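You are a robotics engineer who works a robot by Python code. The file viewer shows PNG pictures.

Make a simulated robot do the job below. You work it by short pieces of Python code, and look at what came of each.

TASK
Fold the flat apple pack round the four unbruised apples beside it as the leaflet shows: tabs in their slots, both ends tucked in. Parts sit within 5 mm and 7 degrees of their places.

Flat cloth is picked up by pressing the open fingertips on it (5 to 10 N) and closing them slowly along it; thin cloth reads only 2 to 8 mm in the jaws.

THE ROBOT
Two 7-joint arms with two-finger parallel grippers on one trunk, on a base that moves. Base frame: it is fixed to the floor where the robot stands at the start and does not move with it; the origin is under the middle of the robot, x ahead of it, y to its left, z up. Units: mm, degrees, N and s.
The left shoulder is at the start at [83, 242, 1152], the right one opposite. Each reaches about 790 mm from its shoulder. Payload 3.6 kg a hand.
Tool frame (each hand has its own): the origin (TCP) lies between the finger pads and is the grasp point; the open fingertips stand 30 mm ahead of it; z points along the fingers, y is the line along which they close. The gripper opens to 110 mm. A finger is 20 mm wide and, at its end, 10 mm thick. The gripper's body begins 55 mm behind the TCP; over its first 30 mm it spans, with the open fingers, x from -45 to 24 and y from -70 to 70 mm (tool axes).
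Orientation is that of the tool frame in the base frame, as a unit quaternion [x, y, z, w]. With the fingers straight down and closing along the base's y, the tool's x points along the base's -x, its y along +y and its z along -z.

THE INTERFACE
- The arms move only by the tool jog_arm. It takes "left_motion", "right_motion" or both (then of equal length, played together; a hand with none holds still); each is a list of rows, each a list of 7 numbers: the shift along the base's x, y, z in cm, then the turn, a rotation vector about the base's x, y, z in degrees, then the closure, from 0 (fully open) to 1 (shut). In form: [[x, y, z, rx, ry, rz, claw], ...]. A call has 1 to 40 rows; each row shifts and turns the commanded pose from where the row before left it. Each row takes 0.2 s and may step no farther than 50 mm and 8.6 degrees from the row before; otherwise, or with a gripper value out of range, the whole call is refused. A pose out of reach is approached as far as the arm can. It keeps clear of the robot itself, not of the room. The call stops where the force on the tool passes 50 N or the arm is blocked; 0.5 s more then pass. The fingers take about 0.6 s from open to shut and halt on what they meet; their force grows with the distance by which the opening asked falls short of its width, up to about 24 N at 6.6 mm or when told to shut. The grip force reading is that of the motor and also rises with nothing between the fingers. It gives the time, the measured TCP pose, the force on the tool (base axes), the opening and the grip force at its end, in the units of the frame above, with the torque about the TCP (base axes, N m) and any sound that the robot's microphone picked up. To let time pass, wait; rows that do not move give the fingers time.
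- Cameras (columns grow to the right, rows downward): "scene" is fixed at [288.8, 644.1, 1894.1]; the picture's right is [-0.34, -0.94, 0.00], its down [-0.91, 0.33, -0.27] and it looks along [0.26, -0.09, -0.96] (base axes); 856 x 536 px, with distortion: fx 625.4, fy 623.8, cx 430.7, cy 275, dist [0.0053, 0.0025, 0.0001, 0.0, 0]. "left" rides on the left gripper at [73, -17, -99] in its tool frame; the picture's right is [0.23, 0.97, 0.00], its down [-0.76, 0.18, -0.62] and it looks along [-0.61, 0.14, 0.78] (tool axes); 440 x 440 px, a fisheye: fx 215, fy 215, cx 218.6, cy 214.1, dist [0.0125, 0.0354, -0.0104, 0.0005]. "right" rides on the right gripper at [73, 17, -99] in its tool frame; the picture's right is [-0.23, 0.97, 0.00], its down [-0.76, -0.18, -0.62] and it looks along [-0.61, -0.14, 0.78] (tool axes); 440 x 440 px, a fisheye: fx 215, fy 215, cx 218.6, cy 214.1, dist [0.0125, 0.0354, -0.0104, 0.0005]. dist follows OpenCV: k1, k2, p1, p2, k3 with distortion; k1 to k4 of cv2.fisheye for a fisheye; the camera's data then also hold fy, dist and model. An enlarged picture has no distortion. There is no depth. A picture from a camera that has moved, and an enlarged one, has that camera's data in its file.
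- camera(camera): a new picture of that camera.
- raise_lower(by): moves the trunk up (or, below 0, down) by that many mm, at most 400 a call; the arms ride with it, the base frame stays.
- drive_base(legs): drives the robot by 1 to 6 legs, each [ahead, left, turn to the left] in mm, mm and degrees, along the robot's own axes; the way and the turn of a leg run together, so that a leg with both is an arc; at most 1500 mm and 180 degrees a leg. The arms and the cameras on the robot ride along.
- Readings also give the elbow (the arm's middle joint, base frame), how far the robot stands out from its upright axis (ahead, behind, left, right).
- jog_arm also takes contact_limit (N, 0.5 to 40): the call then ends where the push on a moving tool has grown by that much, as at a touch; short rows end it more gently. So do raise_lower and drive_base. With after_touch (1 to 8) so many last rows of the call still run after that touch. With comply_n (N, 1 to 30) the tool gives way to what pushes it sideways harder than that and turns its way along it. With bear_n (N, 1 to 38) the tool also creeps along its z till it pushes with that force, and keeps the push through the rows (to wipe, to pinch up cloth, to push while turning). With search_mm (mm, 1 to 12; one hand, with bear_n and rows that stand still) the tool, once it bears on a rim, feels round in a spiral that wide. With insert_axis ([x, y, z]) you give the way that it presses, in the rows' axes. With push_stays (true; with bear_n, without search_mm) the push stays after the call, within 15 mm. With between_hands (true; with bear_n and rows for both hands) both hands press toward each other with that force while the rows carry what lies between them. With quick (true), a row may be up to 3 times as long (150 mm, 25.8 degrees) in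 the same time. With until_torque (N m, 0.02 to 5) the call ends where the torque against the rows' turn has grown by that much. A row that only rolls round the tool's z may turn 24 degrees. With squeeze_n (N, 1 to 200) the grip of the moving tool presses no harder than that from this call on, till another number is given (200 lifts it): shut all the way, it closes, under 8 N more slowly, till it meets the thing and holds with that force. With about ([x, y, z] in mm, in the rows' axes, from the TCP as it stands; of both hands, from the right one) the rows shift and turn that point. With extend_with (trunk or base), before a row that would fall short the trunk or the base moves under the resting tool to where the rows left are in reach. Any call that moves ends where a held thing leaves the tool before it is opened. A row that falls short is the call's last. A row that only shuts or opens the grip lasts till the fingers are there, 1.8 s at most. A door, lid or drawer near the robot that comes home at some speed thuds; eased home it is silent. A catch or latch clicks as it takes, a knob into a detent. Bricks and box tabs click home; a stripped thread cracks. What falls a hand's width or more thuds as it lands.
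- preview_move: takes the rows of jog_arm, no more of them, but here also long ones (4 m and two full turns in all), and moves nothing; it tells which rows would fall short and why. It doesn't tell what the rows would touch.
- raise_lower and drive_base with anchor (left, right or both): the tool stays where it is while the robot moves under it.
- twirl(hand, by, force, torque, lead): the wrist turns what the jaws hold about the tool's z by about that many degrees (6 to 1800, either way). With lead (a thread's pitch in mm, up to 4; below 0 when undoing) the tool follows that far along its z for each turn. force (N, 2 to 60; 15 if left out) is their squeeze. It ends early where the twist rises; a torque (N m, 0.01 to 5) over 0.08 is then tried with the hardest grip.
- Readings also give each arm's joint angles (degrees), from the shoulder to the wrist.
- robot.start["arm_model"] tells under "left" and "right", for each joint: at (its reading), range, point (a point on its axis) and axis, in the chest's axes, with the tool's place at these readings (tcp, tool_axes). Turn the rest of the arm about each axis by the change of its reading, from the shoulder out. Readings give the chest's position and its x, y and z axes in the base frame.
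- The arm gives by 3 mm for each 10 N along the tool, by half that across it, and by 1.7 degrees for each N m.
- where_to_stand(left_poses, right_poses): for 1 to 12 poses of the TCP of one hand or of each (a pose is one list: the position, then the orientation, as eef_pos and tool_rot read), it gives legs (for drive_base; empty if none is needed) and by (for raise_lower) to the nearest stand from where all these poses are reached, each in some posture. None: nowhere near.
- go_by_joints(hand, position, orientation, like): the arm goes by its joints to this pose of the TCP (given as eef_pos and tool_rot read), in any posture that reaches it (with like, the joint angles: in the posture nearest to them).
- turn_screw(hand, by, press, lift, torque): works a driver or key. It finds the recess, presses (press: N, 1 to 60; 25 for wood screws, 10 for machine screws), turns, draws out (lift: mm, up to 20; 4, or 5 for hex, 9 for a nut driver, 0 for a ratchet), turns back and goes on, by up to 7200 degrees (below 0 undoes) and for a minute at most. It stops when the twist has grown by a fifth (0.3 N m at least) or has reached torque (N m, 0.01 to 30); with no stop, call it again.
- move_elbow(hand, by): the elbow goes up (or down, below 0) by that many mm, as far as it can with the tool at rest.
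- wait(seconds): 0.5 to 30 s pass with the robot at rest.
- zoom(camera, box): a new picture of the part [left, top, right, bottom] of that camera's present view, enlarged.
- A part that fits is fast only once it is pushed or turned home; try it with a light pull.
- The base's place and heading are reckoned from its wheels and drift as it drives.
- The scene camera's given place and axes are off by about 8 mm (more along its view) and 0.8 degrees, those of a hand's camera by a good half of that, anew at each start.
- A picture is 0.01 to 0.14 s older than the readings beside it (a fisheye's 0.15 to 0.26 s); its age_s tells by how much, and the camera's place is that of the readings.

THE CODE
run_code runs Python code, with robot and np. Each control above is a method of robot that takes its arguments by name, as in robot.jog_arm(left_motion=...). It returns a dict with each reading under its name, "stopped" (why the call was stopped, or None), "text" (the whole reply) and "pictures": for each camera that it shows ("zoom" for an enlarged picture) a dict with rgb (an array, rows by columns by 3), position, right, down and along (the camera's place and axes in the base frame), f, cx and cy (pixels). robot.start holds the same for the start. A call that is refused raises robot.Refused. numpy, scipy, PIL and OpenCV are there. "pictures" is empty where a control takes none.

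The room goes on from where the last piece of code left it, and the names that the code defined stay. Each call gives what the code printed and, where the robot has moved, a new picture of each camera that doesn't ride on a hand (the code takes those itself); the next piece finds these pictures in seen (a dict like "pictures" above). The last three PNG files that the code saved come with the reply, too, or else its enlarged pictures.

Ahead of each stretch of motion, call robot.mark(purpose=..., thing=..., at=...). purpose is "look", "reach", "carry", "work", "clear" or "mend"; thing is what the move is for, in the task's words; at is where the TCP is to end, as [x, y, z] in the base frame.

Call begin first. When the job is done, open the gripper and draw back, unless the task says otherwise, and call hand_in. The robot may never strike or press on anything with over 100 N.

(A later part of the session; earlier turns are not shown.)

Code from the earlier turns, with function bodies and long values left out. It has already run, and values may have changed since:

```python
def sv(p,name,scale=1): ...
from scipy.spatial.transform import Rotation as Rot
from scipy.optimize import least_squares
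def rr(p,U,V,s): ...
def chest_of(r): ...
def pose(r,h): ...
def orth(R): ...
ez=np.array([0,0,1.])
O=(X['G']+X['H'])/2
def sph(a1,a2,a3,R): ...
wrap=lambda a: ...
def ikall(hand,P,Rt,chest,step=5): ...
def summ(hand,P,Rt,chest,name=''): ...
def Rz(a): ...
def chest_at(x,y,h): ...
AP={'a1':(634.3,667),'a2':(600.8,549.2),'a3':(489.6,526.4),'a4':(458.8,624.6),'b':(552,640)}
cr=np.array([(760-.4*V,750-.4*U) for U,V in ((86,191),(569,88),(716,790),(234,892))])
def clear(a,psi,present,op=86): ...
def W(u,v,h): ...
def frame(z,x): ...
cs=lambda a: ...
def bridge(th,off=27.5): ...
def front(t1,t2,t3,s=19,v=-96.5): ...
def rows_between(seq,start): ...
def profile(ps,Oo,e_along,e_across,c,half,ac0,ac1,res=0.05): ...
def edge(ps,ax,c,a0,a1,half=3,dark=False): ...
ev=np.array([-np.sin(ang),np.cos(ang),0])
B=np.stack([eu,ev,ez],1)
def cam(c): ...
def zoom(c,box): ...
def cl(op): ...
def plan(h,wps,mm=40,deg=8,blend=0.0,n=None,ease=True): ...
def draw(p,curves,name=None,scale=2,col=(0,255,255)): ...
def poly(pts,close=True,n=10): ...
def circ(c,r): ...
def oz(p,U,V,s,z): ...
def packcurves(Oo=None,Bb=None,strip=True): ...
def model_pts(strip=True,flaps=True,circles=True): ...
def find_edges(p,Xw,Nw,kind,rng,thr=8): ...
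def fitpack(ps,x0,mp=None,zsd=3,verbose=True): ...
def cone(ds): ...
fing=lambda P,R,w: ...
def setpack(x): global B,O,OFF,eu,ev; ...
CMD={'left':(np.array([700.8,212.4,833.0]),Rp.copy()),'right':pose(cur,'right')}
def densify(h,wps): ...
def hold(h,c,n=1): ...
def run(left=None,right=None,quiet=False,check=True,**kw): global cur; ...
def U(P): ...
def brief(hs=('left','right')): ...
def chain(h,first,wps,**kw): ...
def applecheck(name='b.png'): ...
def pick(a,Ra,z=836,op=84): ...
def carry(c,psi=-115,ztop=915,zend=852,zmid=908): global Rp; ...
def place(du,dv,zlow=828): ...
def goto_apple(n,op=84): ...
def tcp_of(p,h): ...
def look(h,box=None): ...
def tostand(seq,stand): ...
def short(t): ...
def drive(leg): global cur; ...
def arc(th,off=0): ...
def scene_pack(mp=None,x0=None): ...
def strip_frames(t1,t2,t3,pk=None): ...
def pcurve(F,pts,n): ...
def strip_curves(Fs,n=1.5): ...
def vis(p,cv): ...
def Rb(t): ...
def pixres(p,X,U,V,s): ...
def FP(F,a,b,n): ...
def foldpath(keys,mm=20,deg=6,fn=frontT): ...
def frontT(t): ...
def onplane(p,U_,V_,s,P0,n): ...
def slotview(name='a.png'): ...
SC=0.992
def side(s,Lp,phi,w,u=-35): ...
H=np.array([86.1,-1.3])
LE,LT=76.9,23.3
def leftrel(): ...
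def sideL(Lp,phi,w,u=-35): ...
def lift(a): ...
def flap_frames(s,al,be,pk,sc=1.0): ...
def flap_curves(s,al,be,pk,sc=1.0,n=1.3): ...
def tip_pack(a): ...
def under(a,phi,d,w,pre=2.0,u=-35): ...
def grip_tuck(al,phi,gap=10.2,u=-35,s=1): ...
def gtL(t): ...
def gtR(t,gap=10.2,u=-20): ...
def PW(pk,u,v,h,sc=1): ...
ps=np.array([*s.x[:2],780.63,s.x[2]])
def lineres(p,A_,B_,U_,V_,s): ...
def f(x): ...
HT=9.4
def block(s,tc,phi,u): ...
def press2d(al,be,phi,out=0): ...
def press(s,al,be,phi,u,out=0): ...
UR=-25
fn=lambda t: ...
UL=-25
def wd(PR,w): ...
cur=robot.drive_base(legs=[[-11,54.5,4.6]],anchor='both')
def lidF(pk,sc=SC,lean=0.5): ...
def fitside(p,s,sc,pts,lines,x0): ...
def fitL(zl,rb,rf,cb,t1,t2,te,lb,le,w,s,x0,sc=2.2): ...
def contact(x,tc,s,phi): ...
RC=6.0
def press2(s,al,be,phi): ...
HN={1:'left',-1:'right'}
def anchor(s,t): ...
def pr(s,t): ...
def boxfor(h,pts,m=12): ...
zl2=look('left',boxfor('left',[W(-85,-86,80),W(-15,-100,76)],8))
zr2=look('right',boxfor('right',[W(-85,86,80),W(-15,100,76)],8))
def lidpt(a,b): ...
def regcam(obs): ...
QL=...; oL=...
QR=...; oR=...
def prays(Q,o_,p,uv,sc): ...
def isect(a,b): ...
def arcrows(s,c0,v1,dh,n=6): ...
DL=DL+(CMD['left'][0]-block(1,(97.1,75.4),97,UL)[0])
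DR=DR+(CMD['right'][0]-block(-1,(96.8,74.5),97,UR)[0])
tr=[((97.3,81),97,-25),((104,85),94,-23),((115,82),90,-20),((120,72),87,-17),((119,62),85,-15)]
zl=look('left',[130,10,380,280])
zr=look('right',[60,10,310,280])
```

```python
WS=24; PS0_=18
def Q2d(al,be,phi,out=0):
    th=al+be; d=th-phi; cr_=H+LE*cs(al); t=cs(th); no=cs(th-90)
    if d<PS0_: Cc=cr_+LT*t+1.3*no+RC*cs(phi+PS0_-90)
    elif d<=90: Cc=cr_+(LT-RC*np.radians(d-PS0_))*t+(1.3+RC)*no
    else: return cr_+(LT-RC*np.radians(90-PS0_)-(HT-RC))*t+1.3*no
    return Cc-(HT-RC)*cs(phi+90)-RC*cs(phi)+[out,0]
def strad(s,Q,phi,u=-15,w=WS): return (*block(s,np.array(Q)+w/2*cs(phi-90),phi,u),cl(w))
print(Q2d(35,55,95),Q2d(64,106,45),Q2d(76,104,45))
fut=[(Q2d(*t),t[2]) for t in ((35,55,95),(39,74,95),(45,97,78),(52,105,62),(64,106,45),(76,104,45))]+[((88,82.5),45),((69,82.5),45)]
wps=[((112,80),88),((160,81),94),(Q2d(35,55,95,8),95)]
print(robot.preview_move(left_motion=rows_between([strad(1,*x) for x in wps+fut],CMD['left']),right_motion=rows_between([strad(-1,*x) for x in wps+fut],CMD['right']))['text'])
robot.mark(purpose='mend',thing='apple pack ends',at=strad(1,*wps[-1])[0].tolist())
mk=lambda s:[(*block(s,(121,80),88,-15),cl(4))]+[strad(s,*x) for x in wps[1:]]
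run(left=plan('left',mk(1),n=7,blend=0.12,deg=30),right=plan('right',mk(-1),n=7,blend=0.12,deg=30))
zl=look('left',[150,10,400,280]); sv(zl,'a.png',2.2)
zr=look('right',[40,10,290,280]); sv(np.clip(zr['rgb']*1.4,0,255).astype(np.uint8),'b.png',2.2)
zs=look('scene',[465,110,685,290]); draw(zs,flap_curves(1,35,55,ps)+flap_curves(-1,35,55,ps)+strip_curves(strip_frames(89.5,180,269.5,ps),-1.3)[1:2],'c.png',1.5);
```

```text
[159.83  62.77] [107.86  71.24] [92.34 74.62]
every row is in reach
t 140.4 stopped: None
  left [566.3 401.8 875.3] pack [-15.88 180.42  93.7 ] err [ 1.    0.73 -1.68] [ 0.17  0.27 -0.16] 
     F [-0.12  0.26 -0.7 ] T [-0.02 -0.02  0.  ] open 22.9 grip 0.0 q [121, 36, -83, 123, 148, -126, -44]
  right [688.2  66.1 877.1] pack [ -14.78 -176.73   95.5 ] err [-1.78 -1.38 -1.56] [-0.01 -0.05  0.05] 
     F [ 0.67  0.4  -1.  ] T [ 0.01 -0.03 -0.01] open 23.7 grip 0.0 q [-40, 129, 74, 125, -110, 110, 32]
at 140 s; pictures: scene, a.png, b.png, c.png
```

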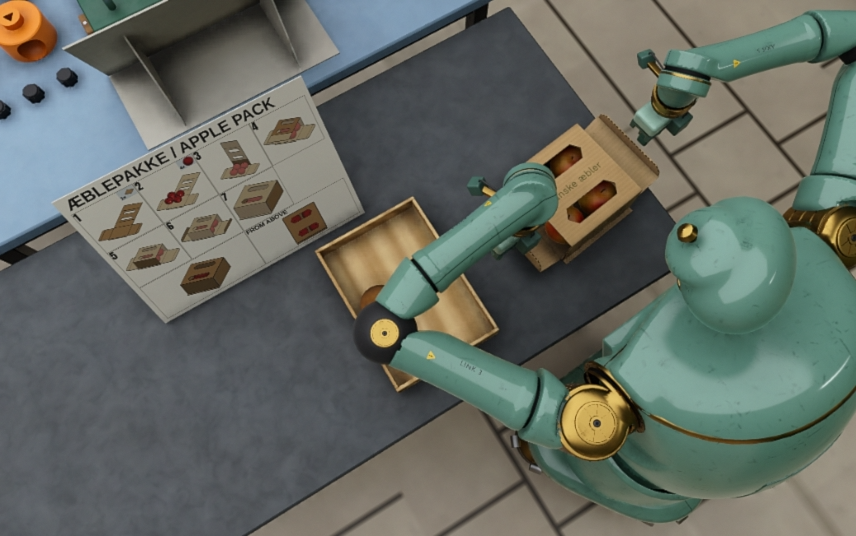

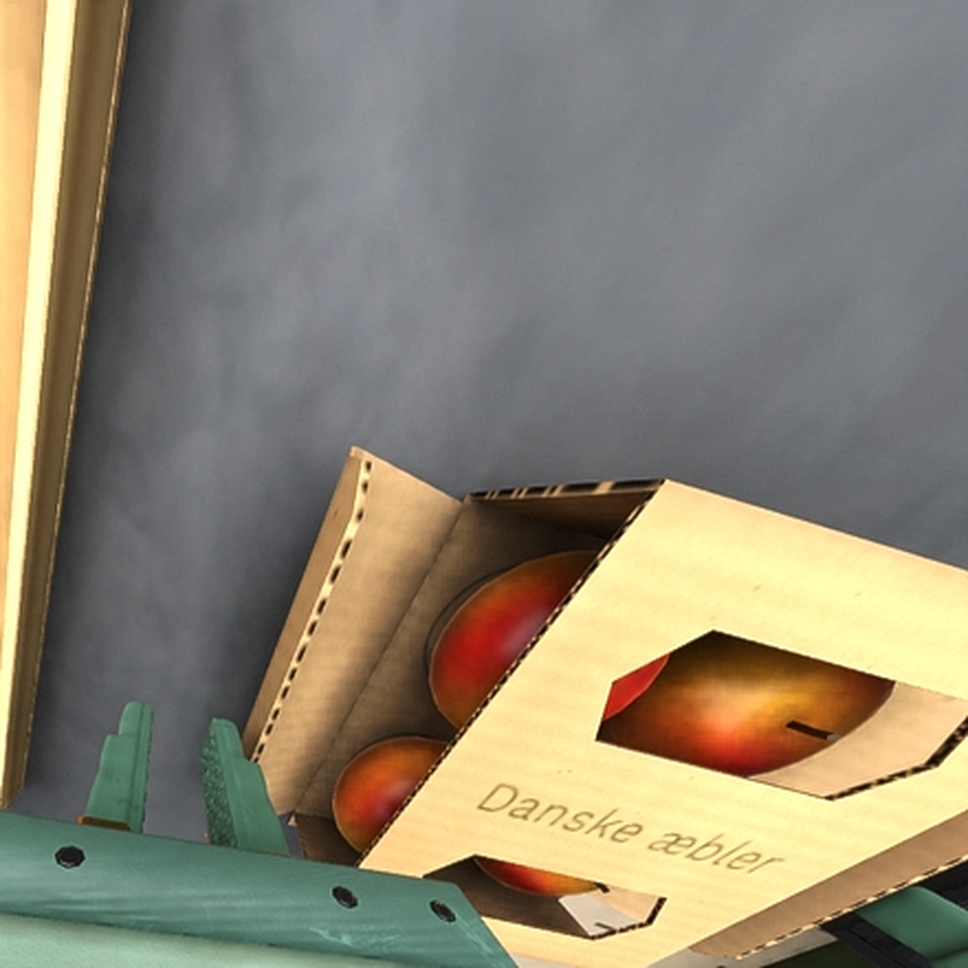

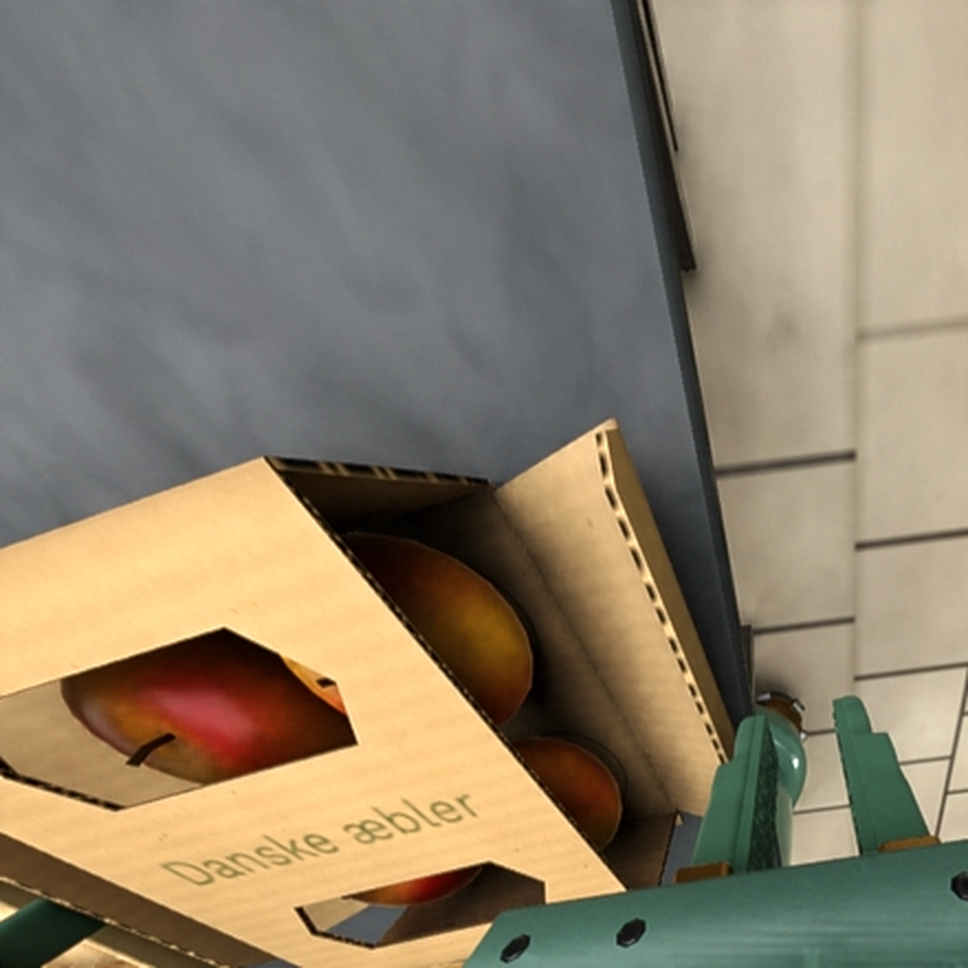

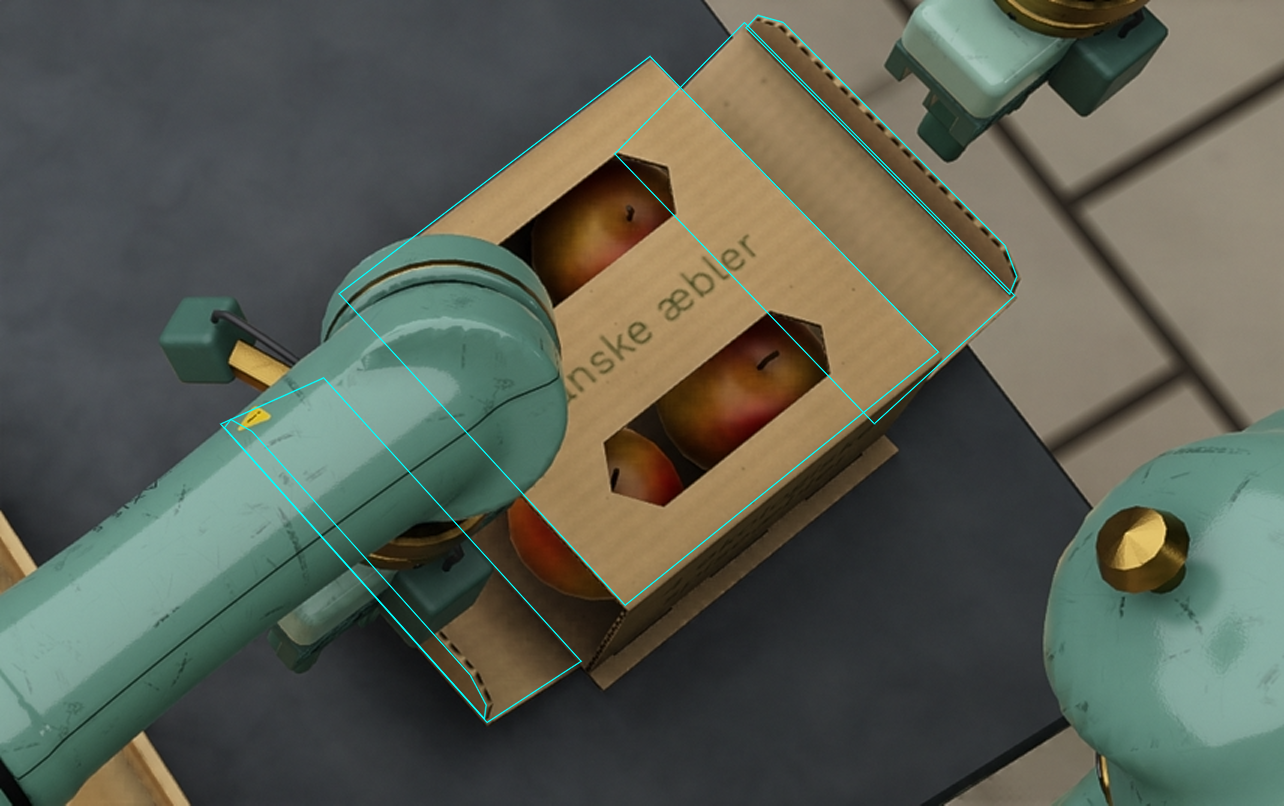

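```python
QL,oL=regcam([(zl,2.2,ab,uv) for ab,uv in (((0,86.3),(665,479)),((58.4,45.6),(596,739)),((40.6,57.4),(612,682)),((22.8,45.6),(715,630)),((40.6,-57.4),(938,766)),((58.4,-45.6),(833,800)),((114.3,45.6),(476,855)),((114.3,-45.6),(667,898)),((132.1,-57.4),(652,928)),((149.9,-45.6),(596,940)))])
QR,oR=regcam([(zr,2.2,ab,uv) for ab,uv in (((0,-86.3),(263,457)),((58.4,-45.6),(357,743)),((40.6,-57.4),(335,682)),((22.8,-45.6),(225,627)),((58.4,45.6),(117,810)),((132.1,-57.4),(545,882)),((114.3,-45.6),(492,862)),((114.3,45.6),(294,908)),((132.1,57.4),(313,936)),((149.9,45.6),(372,948)))])
for nm,a,b in (('L tip',prays(QL,oL,zl,(262,737),2.2),prays(QR,oR,zr,(90,918),2.2)),('R tip',prays(QR,oR,zr,(714,722),2.2),prays(QL,oL,zl,(850,912),2.2))):
    q=isect(a,b); d=np.array([abs(q[0]),q[1]])-H; print(nm,q,'radius',np.linalg.norm(d).round(1),'angle',np.degrees(np.arctan2(d[1],d[0])).round(1))
for Q,o_,p in ((QL,oL,zl),(QR,oR,zr)):
    P,R=p['tcp']; print('tip centre',Q.T@(P+30*R[:,2]-o_))
print('planned',Q2d(35,55,95,8)+12*cs(5))
xl,tcl=fitL(zl,(463,502),(297,811),(353,446),(361,459),(351,518),(262,737),(665,479),(358,865),((596,739),(612,682),(715,630)),1,(35,55))
xr,tcr=fitL(zr,(496,490),(677,812),(616,419),(607,432),(612,483),(714,722),(263,457),(618,890),((357,743),(335,682),(225,627)),-1,(35,55))
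for x in (xl,xr): print(H+LE*cs(x[0])+LT*cs(x[0]+x[1])+1.3*cs(x[0]+x[1]-90))
```

```text
reg [-4.9   4.5   1.53  0.11  0.26  0.14] 0.5
reg [-2.47 -1.97  0.63 -0.31 -0.48  0.32] 0.52
L tip [146.25  68.93] radius 92.5 angle 49.4
R tip [-147.85   66.24] radius 91.5 angle 47.6
tip centre [-12.22 177.78  63.1 ]
tip centre [ -12.43 -178.11   63.65]
planned [179.78  63.82]
al,be [38.63 54.56] pk [637.96 242.61 783.91  20.21] rms 0.81 tip centre [-11.87 177.14  62.99] phi 95.2
al,be [36.78 56.76] pk [639.66 235.51 783.85  20.16] rms 1.45 tip centre [ -12.88 -177.72   63.37] phi 94.9
[146.18  70.04]
[147.55  68.08]
at 140 s; pictures: none, as the robot has not moved
```

```python
DL=DL+(CMD['left'][0]-block(1,(177.5,63.05),95,-15)[0]); DR=DR+(CMD['right'][0]-block(-1,(178,63.5),95,-15)[0]); print(B.T@DL,B.T@DR)
WL,WR=23.0,23.7
def st2(s,Q,phi): return (*block(s,np.array(Q)+(WL if s>0 else WR)/2*cs(phi-90),phi,-15),cl(WS))
com=[(44,85,89),(46.5,94,82),(49.5,101,74.5),(53,105,67),(56.5,107.5,59.5),(60,108,52.5),(63,108,47),(64,108,45)]
lq=[st2(1,Q2d(38,55,95,5),95),st2(1,Q2d(38,55,95,0.3),95)]+[st2(1,Q2d(*t),t[2]) for t in [(39,63,95),(41,73,94)]+com]
rq=[st2(-1,Q2d(36,57,95,5),95),st2(-1,Q2d(36,57,95,0.3),95)]+[st2(-1,Q2d(*t),t[2]) for t in [(37.5,65,95),(40,74,94)]+com]
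robot.mark(purpose='work',thing='apple pack ends',at=st2(1,(70.5,82.5),45)[0].tolist())
run(left=lq+[lq[-1]]*2,right=rq+[rq[-1]]*2)
zl=look('left',[100,10,400,280]); sv(zl,'a.png',2.2)
zr=look('right',[40,10,340,280]); sv(np.clip(zr['rgb']*1.4,0,255).astype(np.uint8),'b.png',2.2)
zs=look('scene',[485,110,675,280]); draw(zs,flap_curves(1,64,106,ps,n=-1.3)[1:]+flap_curves(-1,64,106,ps,n=-1.3)[1:],'c.png',1.5);
```

```text
[-1.88  4.81  2.44] [2.   0.03 3.67]
t 143.2 stopped: None
  left [579.5 367.9 868.8] pack [-14.93 144.05  87.2 ] err [1.95 2.15 0.85] [ 0.11 -0.19 -0.02] 
     F [0.19 1.68 2.34] T [-0.06  0.01  0.  ] open 23.3 grip 0.8 q [76, 50, -44, 132, 120, -87, -79]
  right [674.8 102.9 869.1] pack [ -14.93 -137.56   87.5 ] err [-1.93 -0.25  0.17] [ 0.24 -0.13  0.01] 
     F [ 0.34 -1.4   2.39] T [ 0.05 -0.02  0.  ] open 23.7 grip 0.7 q [-50, 109, 72, 124, -68, 64, 19]
at 143 s; pictures: scene, a.png, b.png, c.png
```

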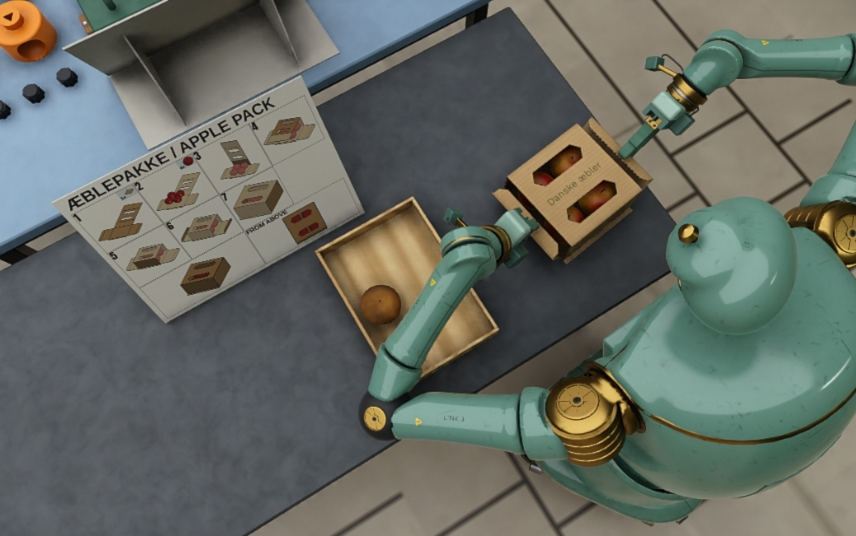

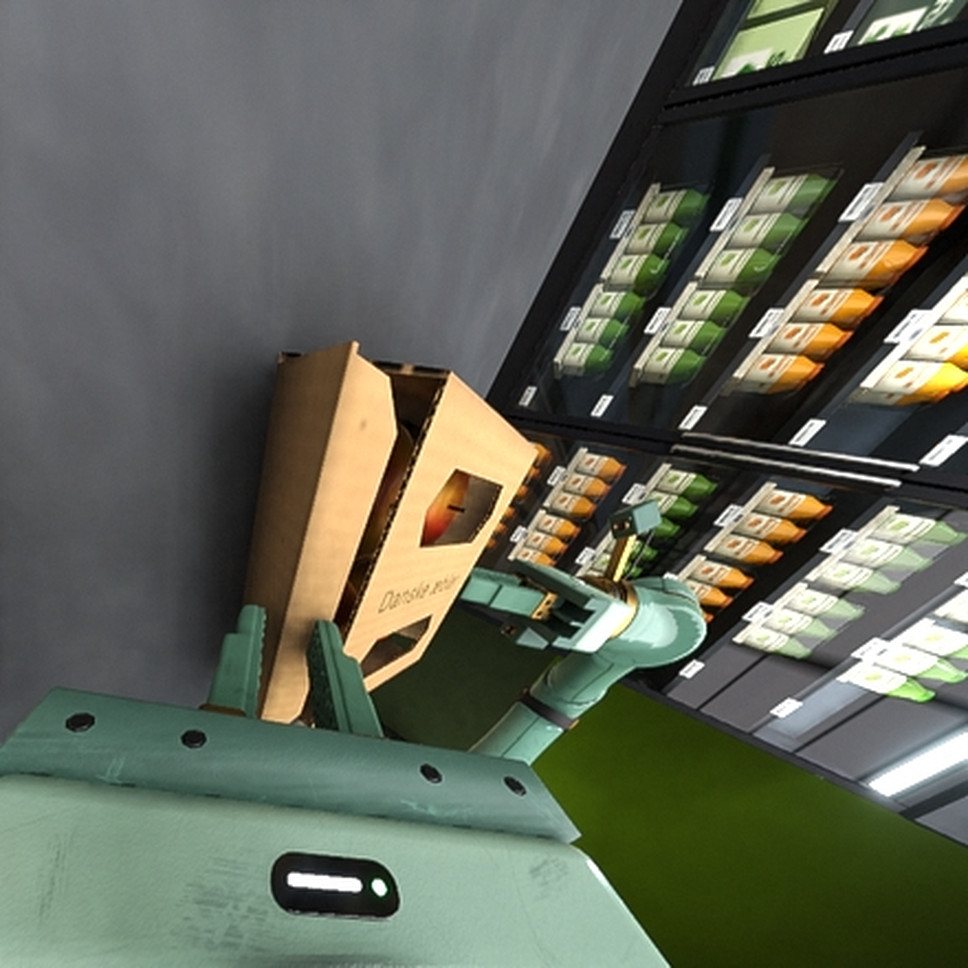

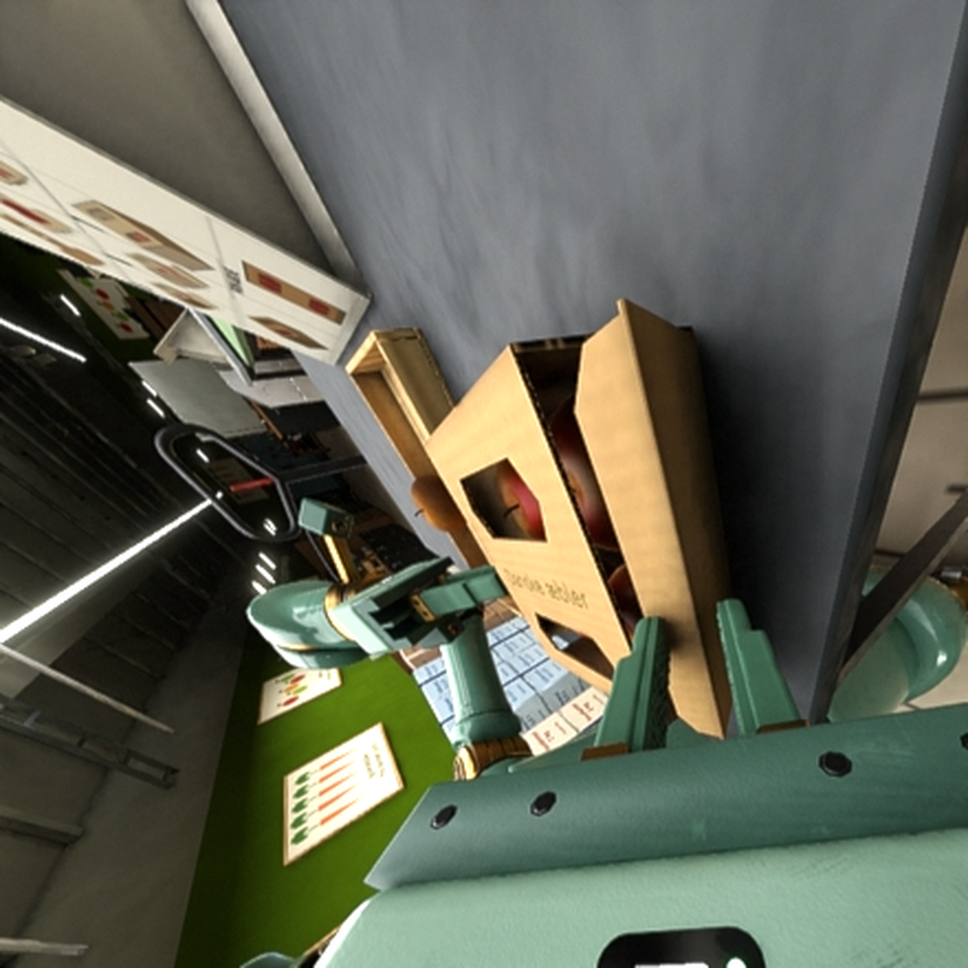

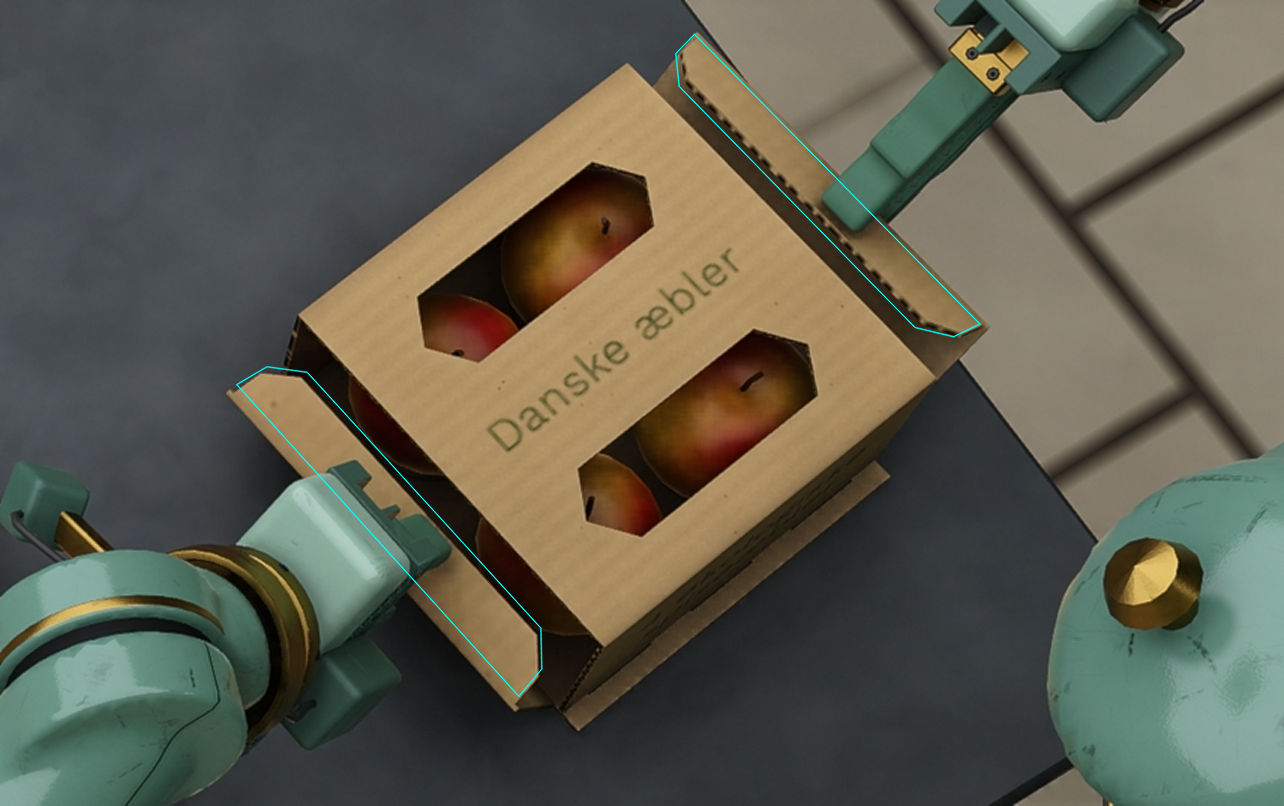

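```python
zl=look('left',[165,35,325,240]); sv(zl,'a.png',2.2)
zr=look('right',[115,25,275,240]); sv(np.clip(zr['rgb']*1.3,0,255).astype(np.uint8),'b.png',2.2)
sv(zs,'c.png',1.5)
```

```text
at 143 s; pictures: a.png, b.png, c.png
```

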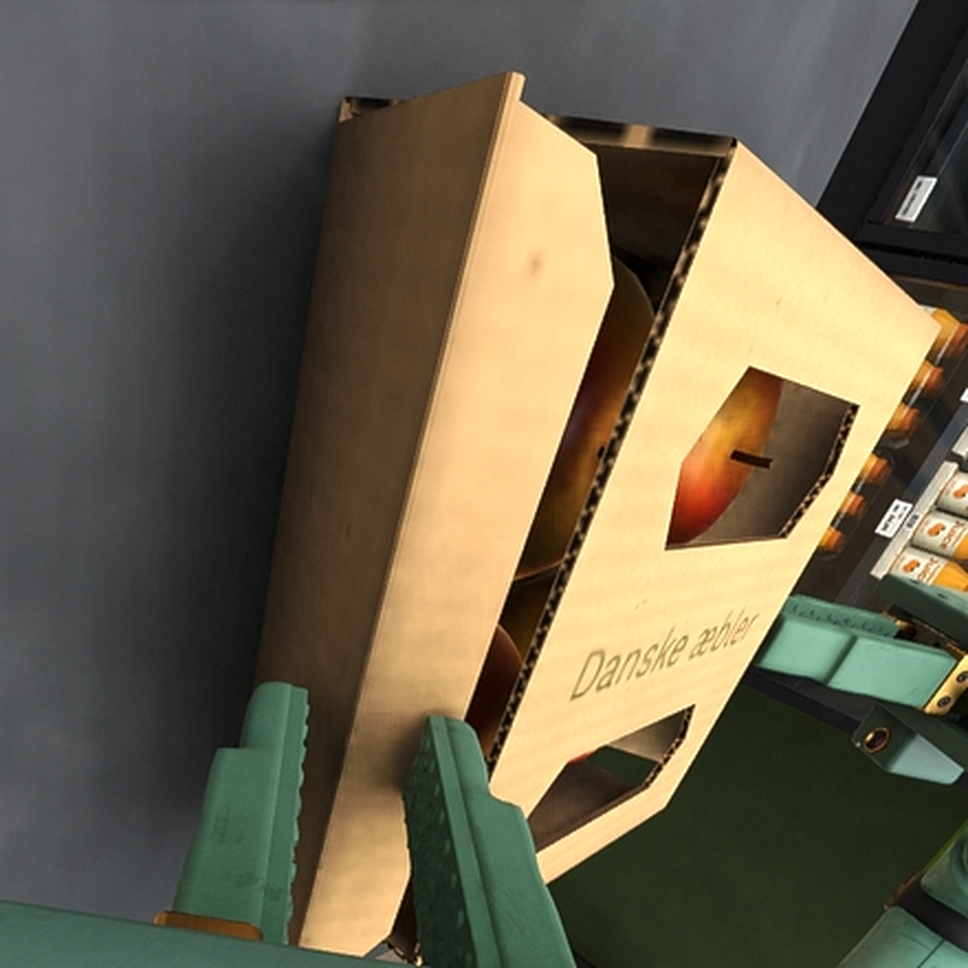

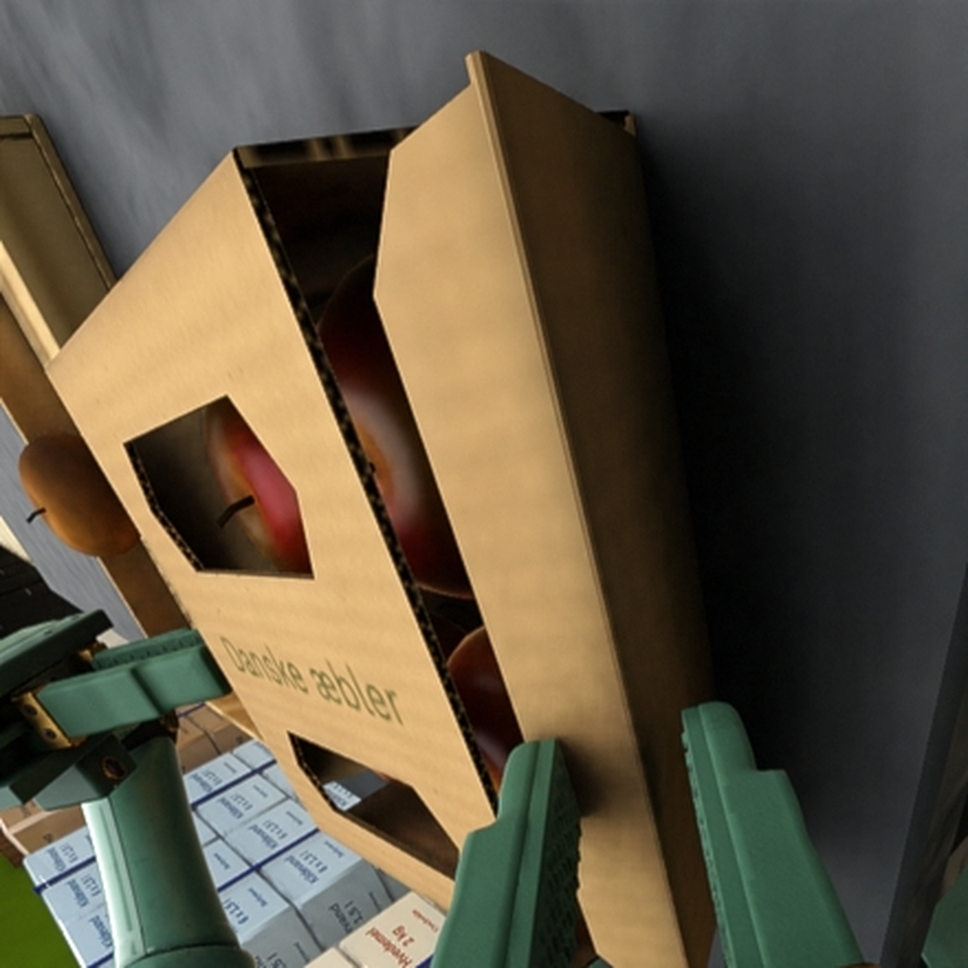

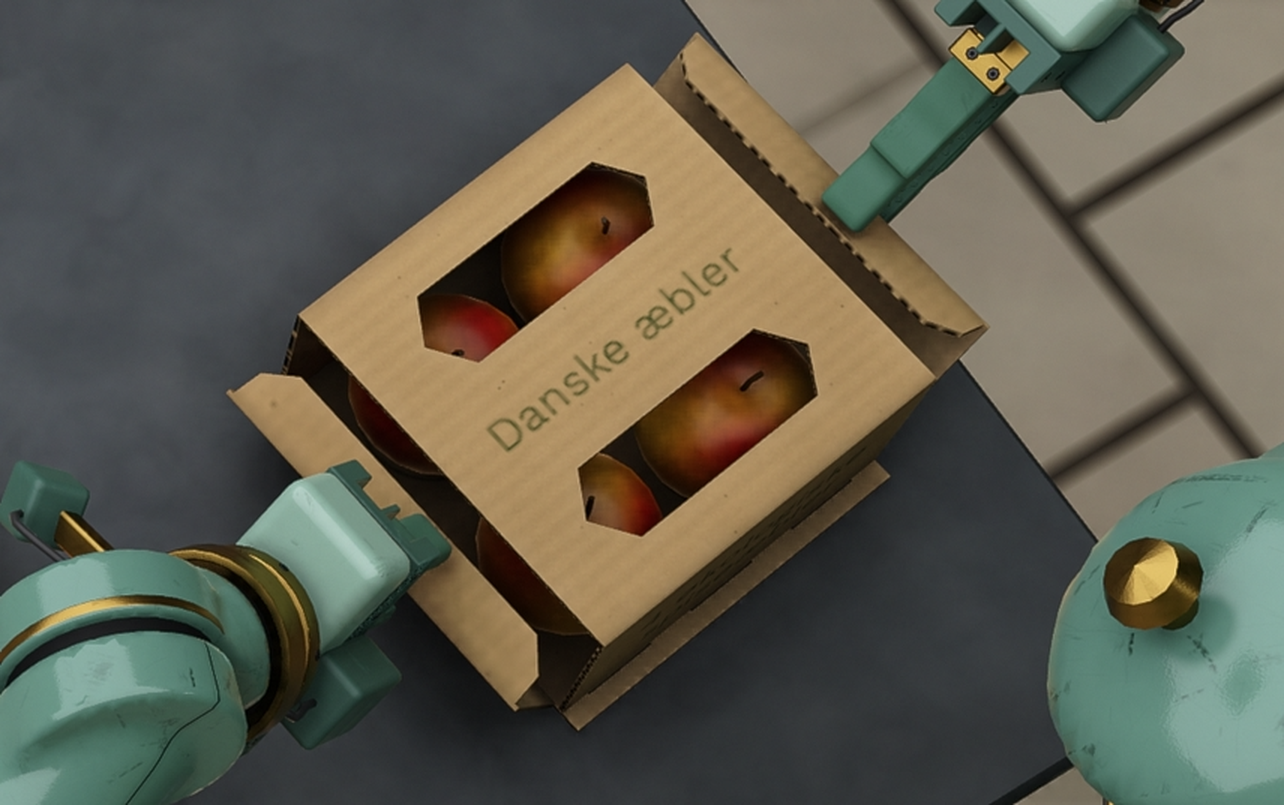

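```python
QL,oL=regcam([(zl,2.2,ab,uv) for ab,uv in (((0,86.3),(737,139)),((0,-86.3),(941,326)),((58.4,45.6),(666,550)),((40.6,57.4),(681,464)),((22.8,45.6),(750,366)),((22.8,-45.6),(860,405)),((40.6,-57.4),(832,477)),((58.4,-45.6),(788,538)),((114.3,-45.6),(695,704)),((132.1,-57.4),(684,743)),((172.7,-86.3),(667,807)))])
QR,oR=regcam([(zr,2.2,ab,uv) for ab,uv in (((0,-86.3),(232,148)),((0,86.3),(45,368)),((58.4,-45.6),(314,578)),((40.6,-57.4),(297,492)),((22.8,-45.6),(228,396)),((22.8,45.6),(123,444)),((40.6,57.4),(152,513)),((58.4,45.6),(195,573)),((114.3,45.6),(287,731)),((132.1,57.4),(299,768)),((172.7,86.3),(317,829)))])
QS,oS=regcam([(zs,1.5,ab,uv) for ab,uv in (((0,-86.3),(628,64)),((0,86.3),(300,315)),((173.2,86.3),(603,646)),((173.2,-86.3),(935,378)),((22.8,45.6),(417,296)),((40.6,57.4),(424,347)),((58.4,45.6),(479,362)),((149.9,45.6),(642,537)),((149.9,-45.6),(818,394)),((22.8,-45.6),(593,161)))])
for nm,a,b in (('L tip',prays(QL,oL,zl,(613,286),2.2),prays(QS,oS,zs,(303,377),1.5)),('L tip2',prays(QL,oL,zl,(467,712),2.2),prays(QS,oS,zs,(537,635),1.5)),('L crease',prays(QL,oL,zl,(507,72),2.2),prays(QS,oS,zs,(228,392),1.5)),
               ('R tip',prays(QR,oR,zr,(373,294),2.2),prays(QS,oS,zs,(688,80),1.5)),('R tip2',prays(QR,oR,zr,(522,733),2.2),prays(QS,oS,zs,(923,320),1.5)),('R crease',prays(QR,oR,zr,(481,51),2.2),prays(QS,oS,zs,(989,327),1.5))):
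    q=isect(a,b); d=np.array([abs(q[0]),q[1]])-H; print(nm,q,'radius',np.linalg.norm(d).round(1),'angle',np.degrees(np.arctan2(d[1],d[0])).round(1))
for Q,o_,p,w in ((QL,oL,zl,cur['left_opening']),(QR,oR,zr,cur['right_opening'])):
    P,R=p['tcp']; print('pad edges',[Q.T@(P+R@[0,k*w/2,30]-o_) for k in (1,-1)])
print('planned',Q2d(64,108,45))
```

```text
reg [-4.04  3.03  2.89  0.17  0.2   0.19] 0.41
reg [-3.72 -0.54  2.95 -0.01 -0.06  0.35] 0.44
reg [-4.66  3.86  9.08 -0.    0.01 -0.  ] 0.08
L tip [100.04  75.71] radius 78.3 angle 79.7
L tip2 [100.63  76.02] radius 78.7 angle 79.4
L crease [122.44  64.92] radius 75.5 angle 61.2
R tip [-101.19   74.65] radius 77.4 angle 78.8
R tip2 [-101.22   74.4 ] radius 77.2 angle 78.7
R crease [-124.25   65.36] radius 76.8 angle 60.2
pad edges [array([-12.17, 109.13,  71.97]), array([-11.99, 125.57,  55.47])]
pad edges [array([ -12.14, -125.5 ,   54.45]), array([ -12.1 , -108.85,   71.32])]
planned [107.75  70.82]
at 143 s; pictures: none, as the robot has not moved
```

```python
WL,WR=23.3,23.7
DL=DL+(CMD['left'][0]-st2(1,(109.1,72.0),45)[0]); DR=DR+(CMD['right'][0]-st2(-1,(108.85,71.3),45)[0]); print(B.T@DL,B.T@DR,cur['left_elbow'],cur['right_elbow'])
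pol=lambda r,a:H+r*cs(a)
lq=[st2(1,pol(r,a),ph) for r,a,ph in ((76,73.4,42),(75,75.2,36.5),(74.6,77.3,31),(74.5,79.4,26.5),(74.5,80.7,24))]
rq=[st2(-1,pol(r,a),ph) for r,a,ph in ((75.5,73.4,42),(74.7,75.3,36),(74.4,77.6,30),(74.3,79.8,25),(74.3,81.2,22))]
fut=[((89.5,73.3),24),((87,82.5),24),((76,82.5),24)]
print(robot.preview_move(left_motion=rows_between(lq+[st2(1,*x) for x in fut],CMD['left']),right_motion=rows_between(rq+[st2(-1,*x) for x in fut],CMD['right']))['text'])
run(left=lq+[lq[-1]]*2,right=rq+[rq[-1]]*2); print(cur['left_elbow'],cur['right_elbow'])
zl=look('left',[165,35,325,240]); sv(zl,'a.png',2.2)
zr=look('right',[115,25,275,240]); sv(np.clip(zr['rgb']*1.3,0,255).astype(np.uint8),'b.png',2.2)
zs=look('scene',[485,110,675,280]); sv(zs,'c.png',1.5)
```

```text
[-1.88  3.35  1.37] [2.   1.13 3.2 ] [361.0, 685.8, 878.9] [589.4, -281.9, 1018.5]
every row is in reach
t 144.5 stopped: stopped in row 5 (left hand): the arm was blocked (forearm on something outside); the commanded pose is now the measured one
  left [579.2 365.7 864.7] pack [-15.96 142.08  83.1 ] err [ 0.92  1.15 -0.57] [-7.99 -0.41  0.21] 
     F [1.38 2.06 1.7 ] T [-0.05 -0.01 -0.03] open 23.4 grip 0.4 q [62, 51, -35, 133, 118, -76, -92]
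  right [673.4 105.3 862.5] pack [ -15.44 -134.83   80.9 ] err [-2.44 -0.43 -0.34] [ 2.4  -0.34 -0.05] 
     F [ 0.08 -2.15  2.  ] T [ 0.06  0.03 -0.01] open 23.8 grip 0.4 q [-49, 107, 64, 122, -49, 55, 3]
   ['the left forearm leant on something, up to 25 N', 'stops so far: 1']
[324.5, 682.8, 841.5] [579.7, -290.3, 1010.9]
at 144 s; pictures: scene, a.png, b.png, c.png
```

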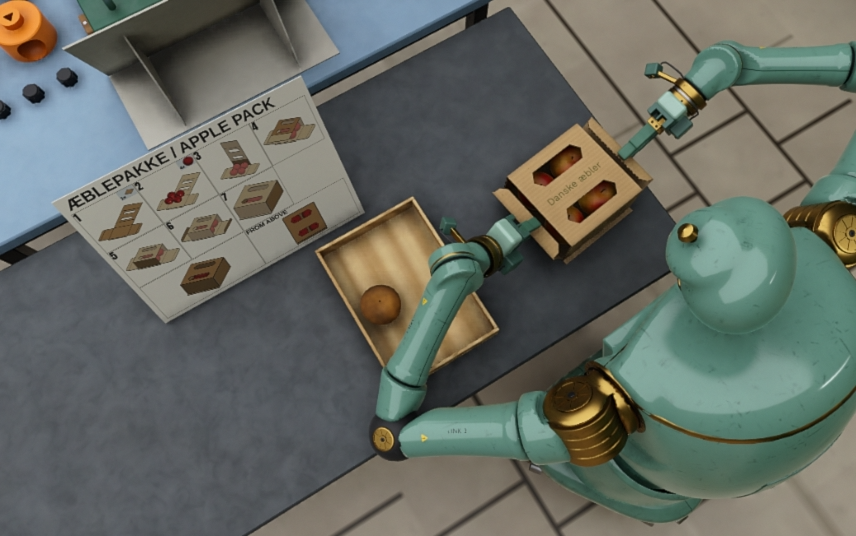

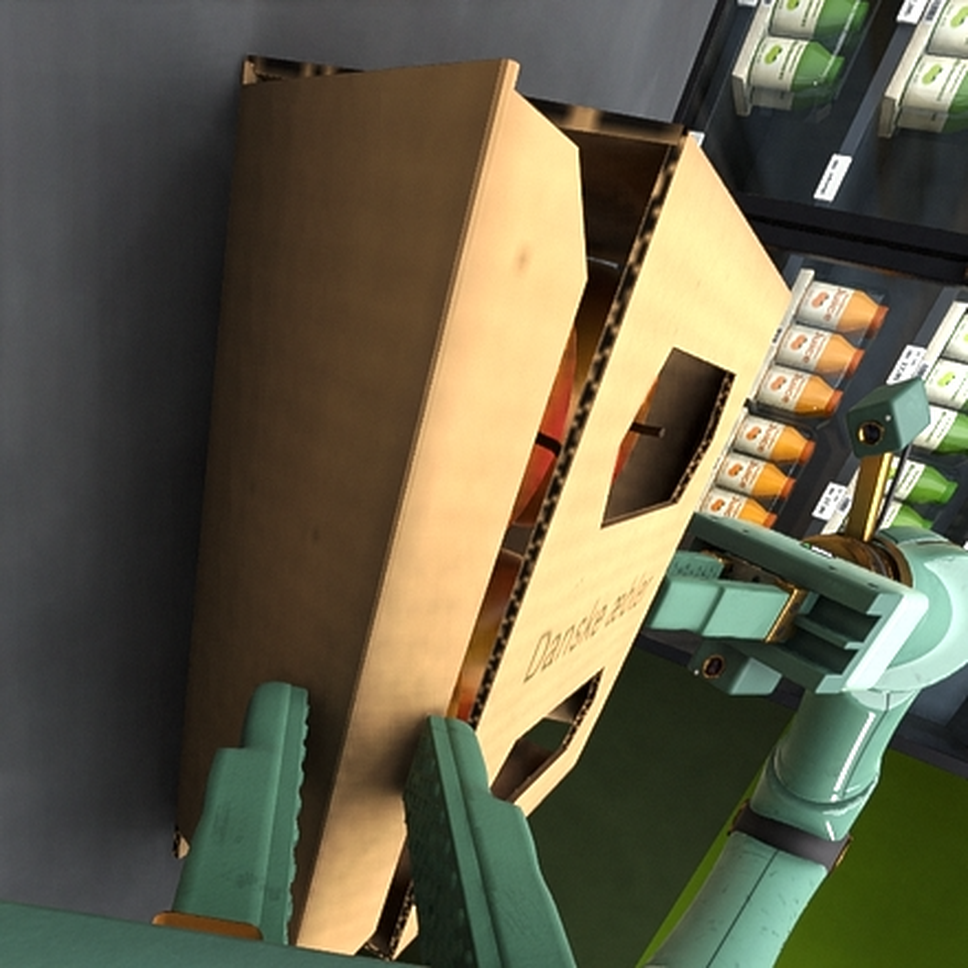

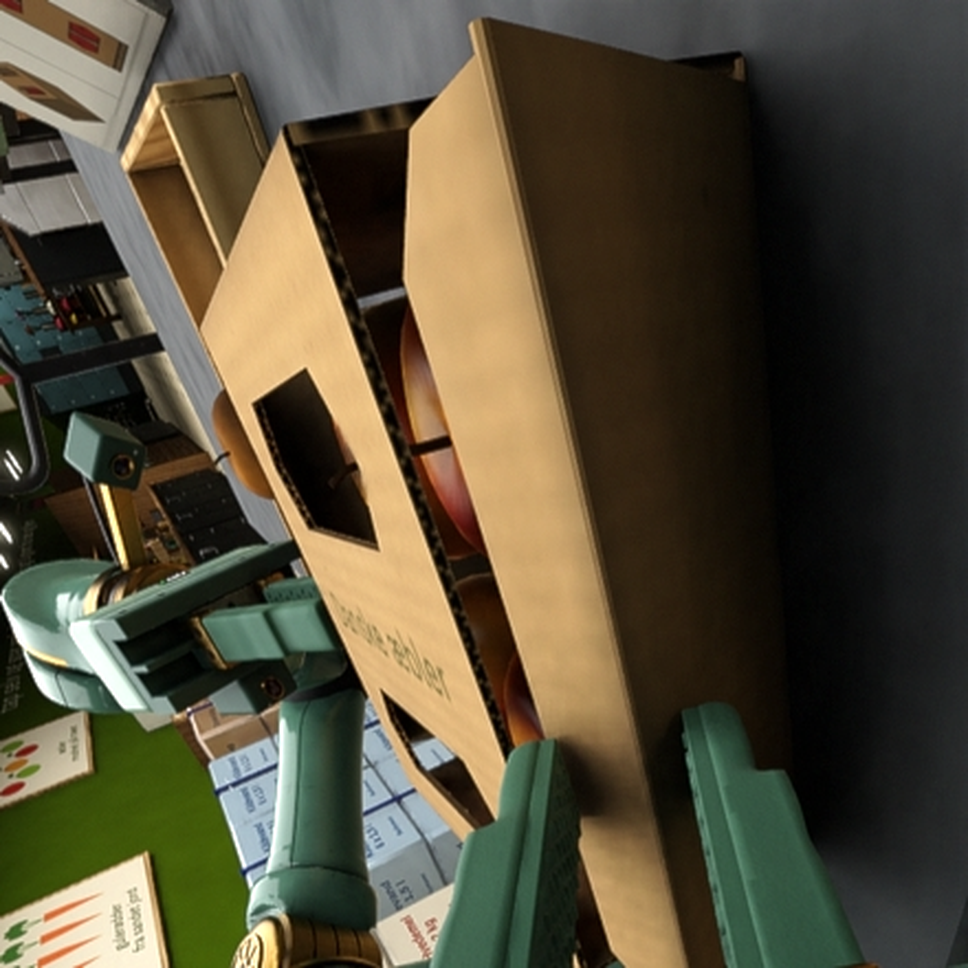

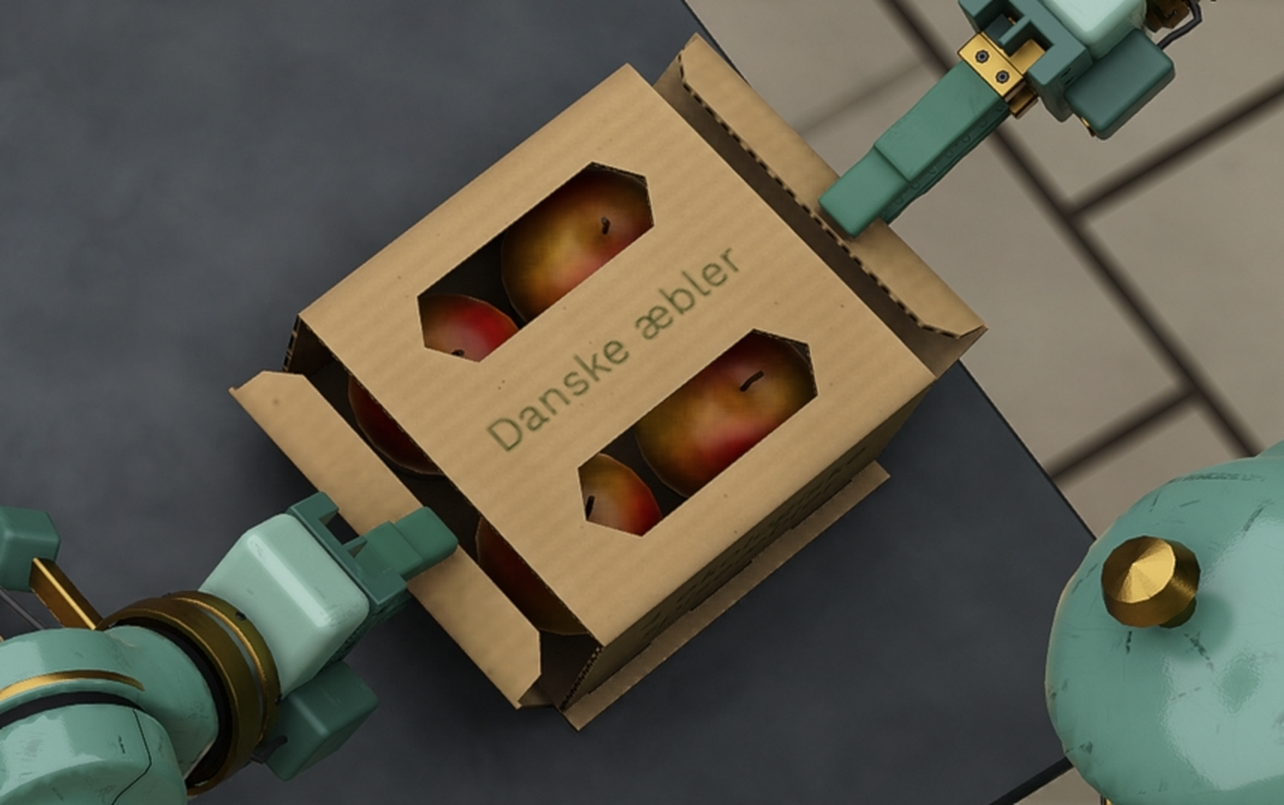

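```python
for h in CMD: CMD[h]=pose(cur,h)
s_=ikall('left',*pose(cur,'left'),(chest_of(cur)[0],orth(chest_of(cur)[1])),10); print([(x[0],int(x[3][2]),np.round(x[1]).astype(int).tolist()) for x in s_ if x[1][5]<0 and x[1][1]<90])
robot.mark(purpose='mend',thing='left elbow clear of the crate',at=cur['left_eef_pos'])
cur=robot.move_elbow(hand='left',by=190); brief(); print(cur['left_elbow'])
pc=look('scene',[300,185,510,400]); draw(pc,[poly([[*c,816] for c in cr]),circ([*AP['b'],816],36.5)],'b.png',1.2)
zl=look('left',[165,35,325,240]); sv(zl,'a.png',2.2)
```

```text
[(np.int64(20), 729, [47, 19, -7, 133, 128, -127, -69]), (np.int64(30), 748, [48, 28, -12, 133, 123, -112, -76]), (np.int64(40), 775, [51, 36, -18, 133, 121, -99, -82]), (np.int64(50), 807, [55, 44, -26, 133, 119, -87, -87]), (np.int64(60), 844, [62, 52, -35, 133, 118, -75, -93]), (np.int64(70), 885, [72, 58, -49, 133, 119, -64, -98]), (np.int64(80), 930, [88, 63, -67, 133, 121, -53, -104]), (np.int64(90), 975, [108, 65, -89, 133, 125, -42, -112]), (np.int64(100), 1020, [128, 63, -112, 133, 133, -32, -124]), (np.int64(110), 1064, [143, 59, -131, 133, 148, -24, -141])]
t 146.4 stopped: None
  left [579.5 365.9 864.5] pack [-15.61 142.17  82.9 ] err [ 0.35  0.09 -0.2 ] [-0.08  0.12 -0.06] 
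     F [0.27 0.75 2.9 ] T [-0.07  0.01 -0.06] open 23.4 grip 0.1 q [129, 63, -114, 133, 134, -31, -125]
  right [673.7 105.7 862.5] pack [ -15.02 -134.56   80.9 ] err [0.42 0.27 0.  ] [0. 0. 0.] 
     F [-0.17 -1.96  2.  ] T [ 0.05 -0.02  0.07] open 23.8 grip 0.2 q [-49, 107, 64, 122, -49, 55, 3]
   ['the left forearm leant on something, up to 7 N', 'stops so far: 1']
[325.6, 719.8, 1023.9]
at 146 s; pictures: scene, b.png, a.png
```

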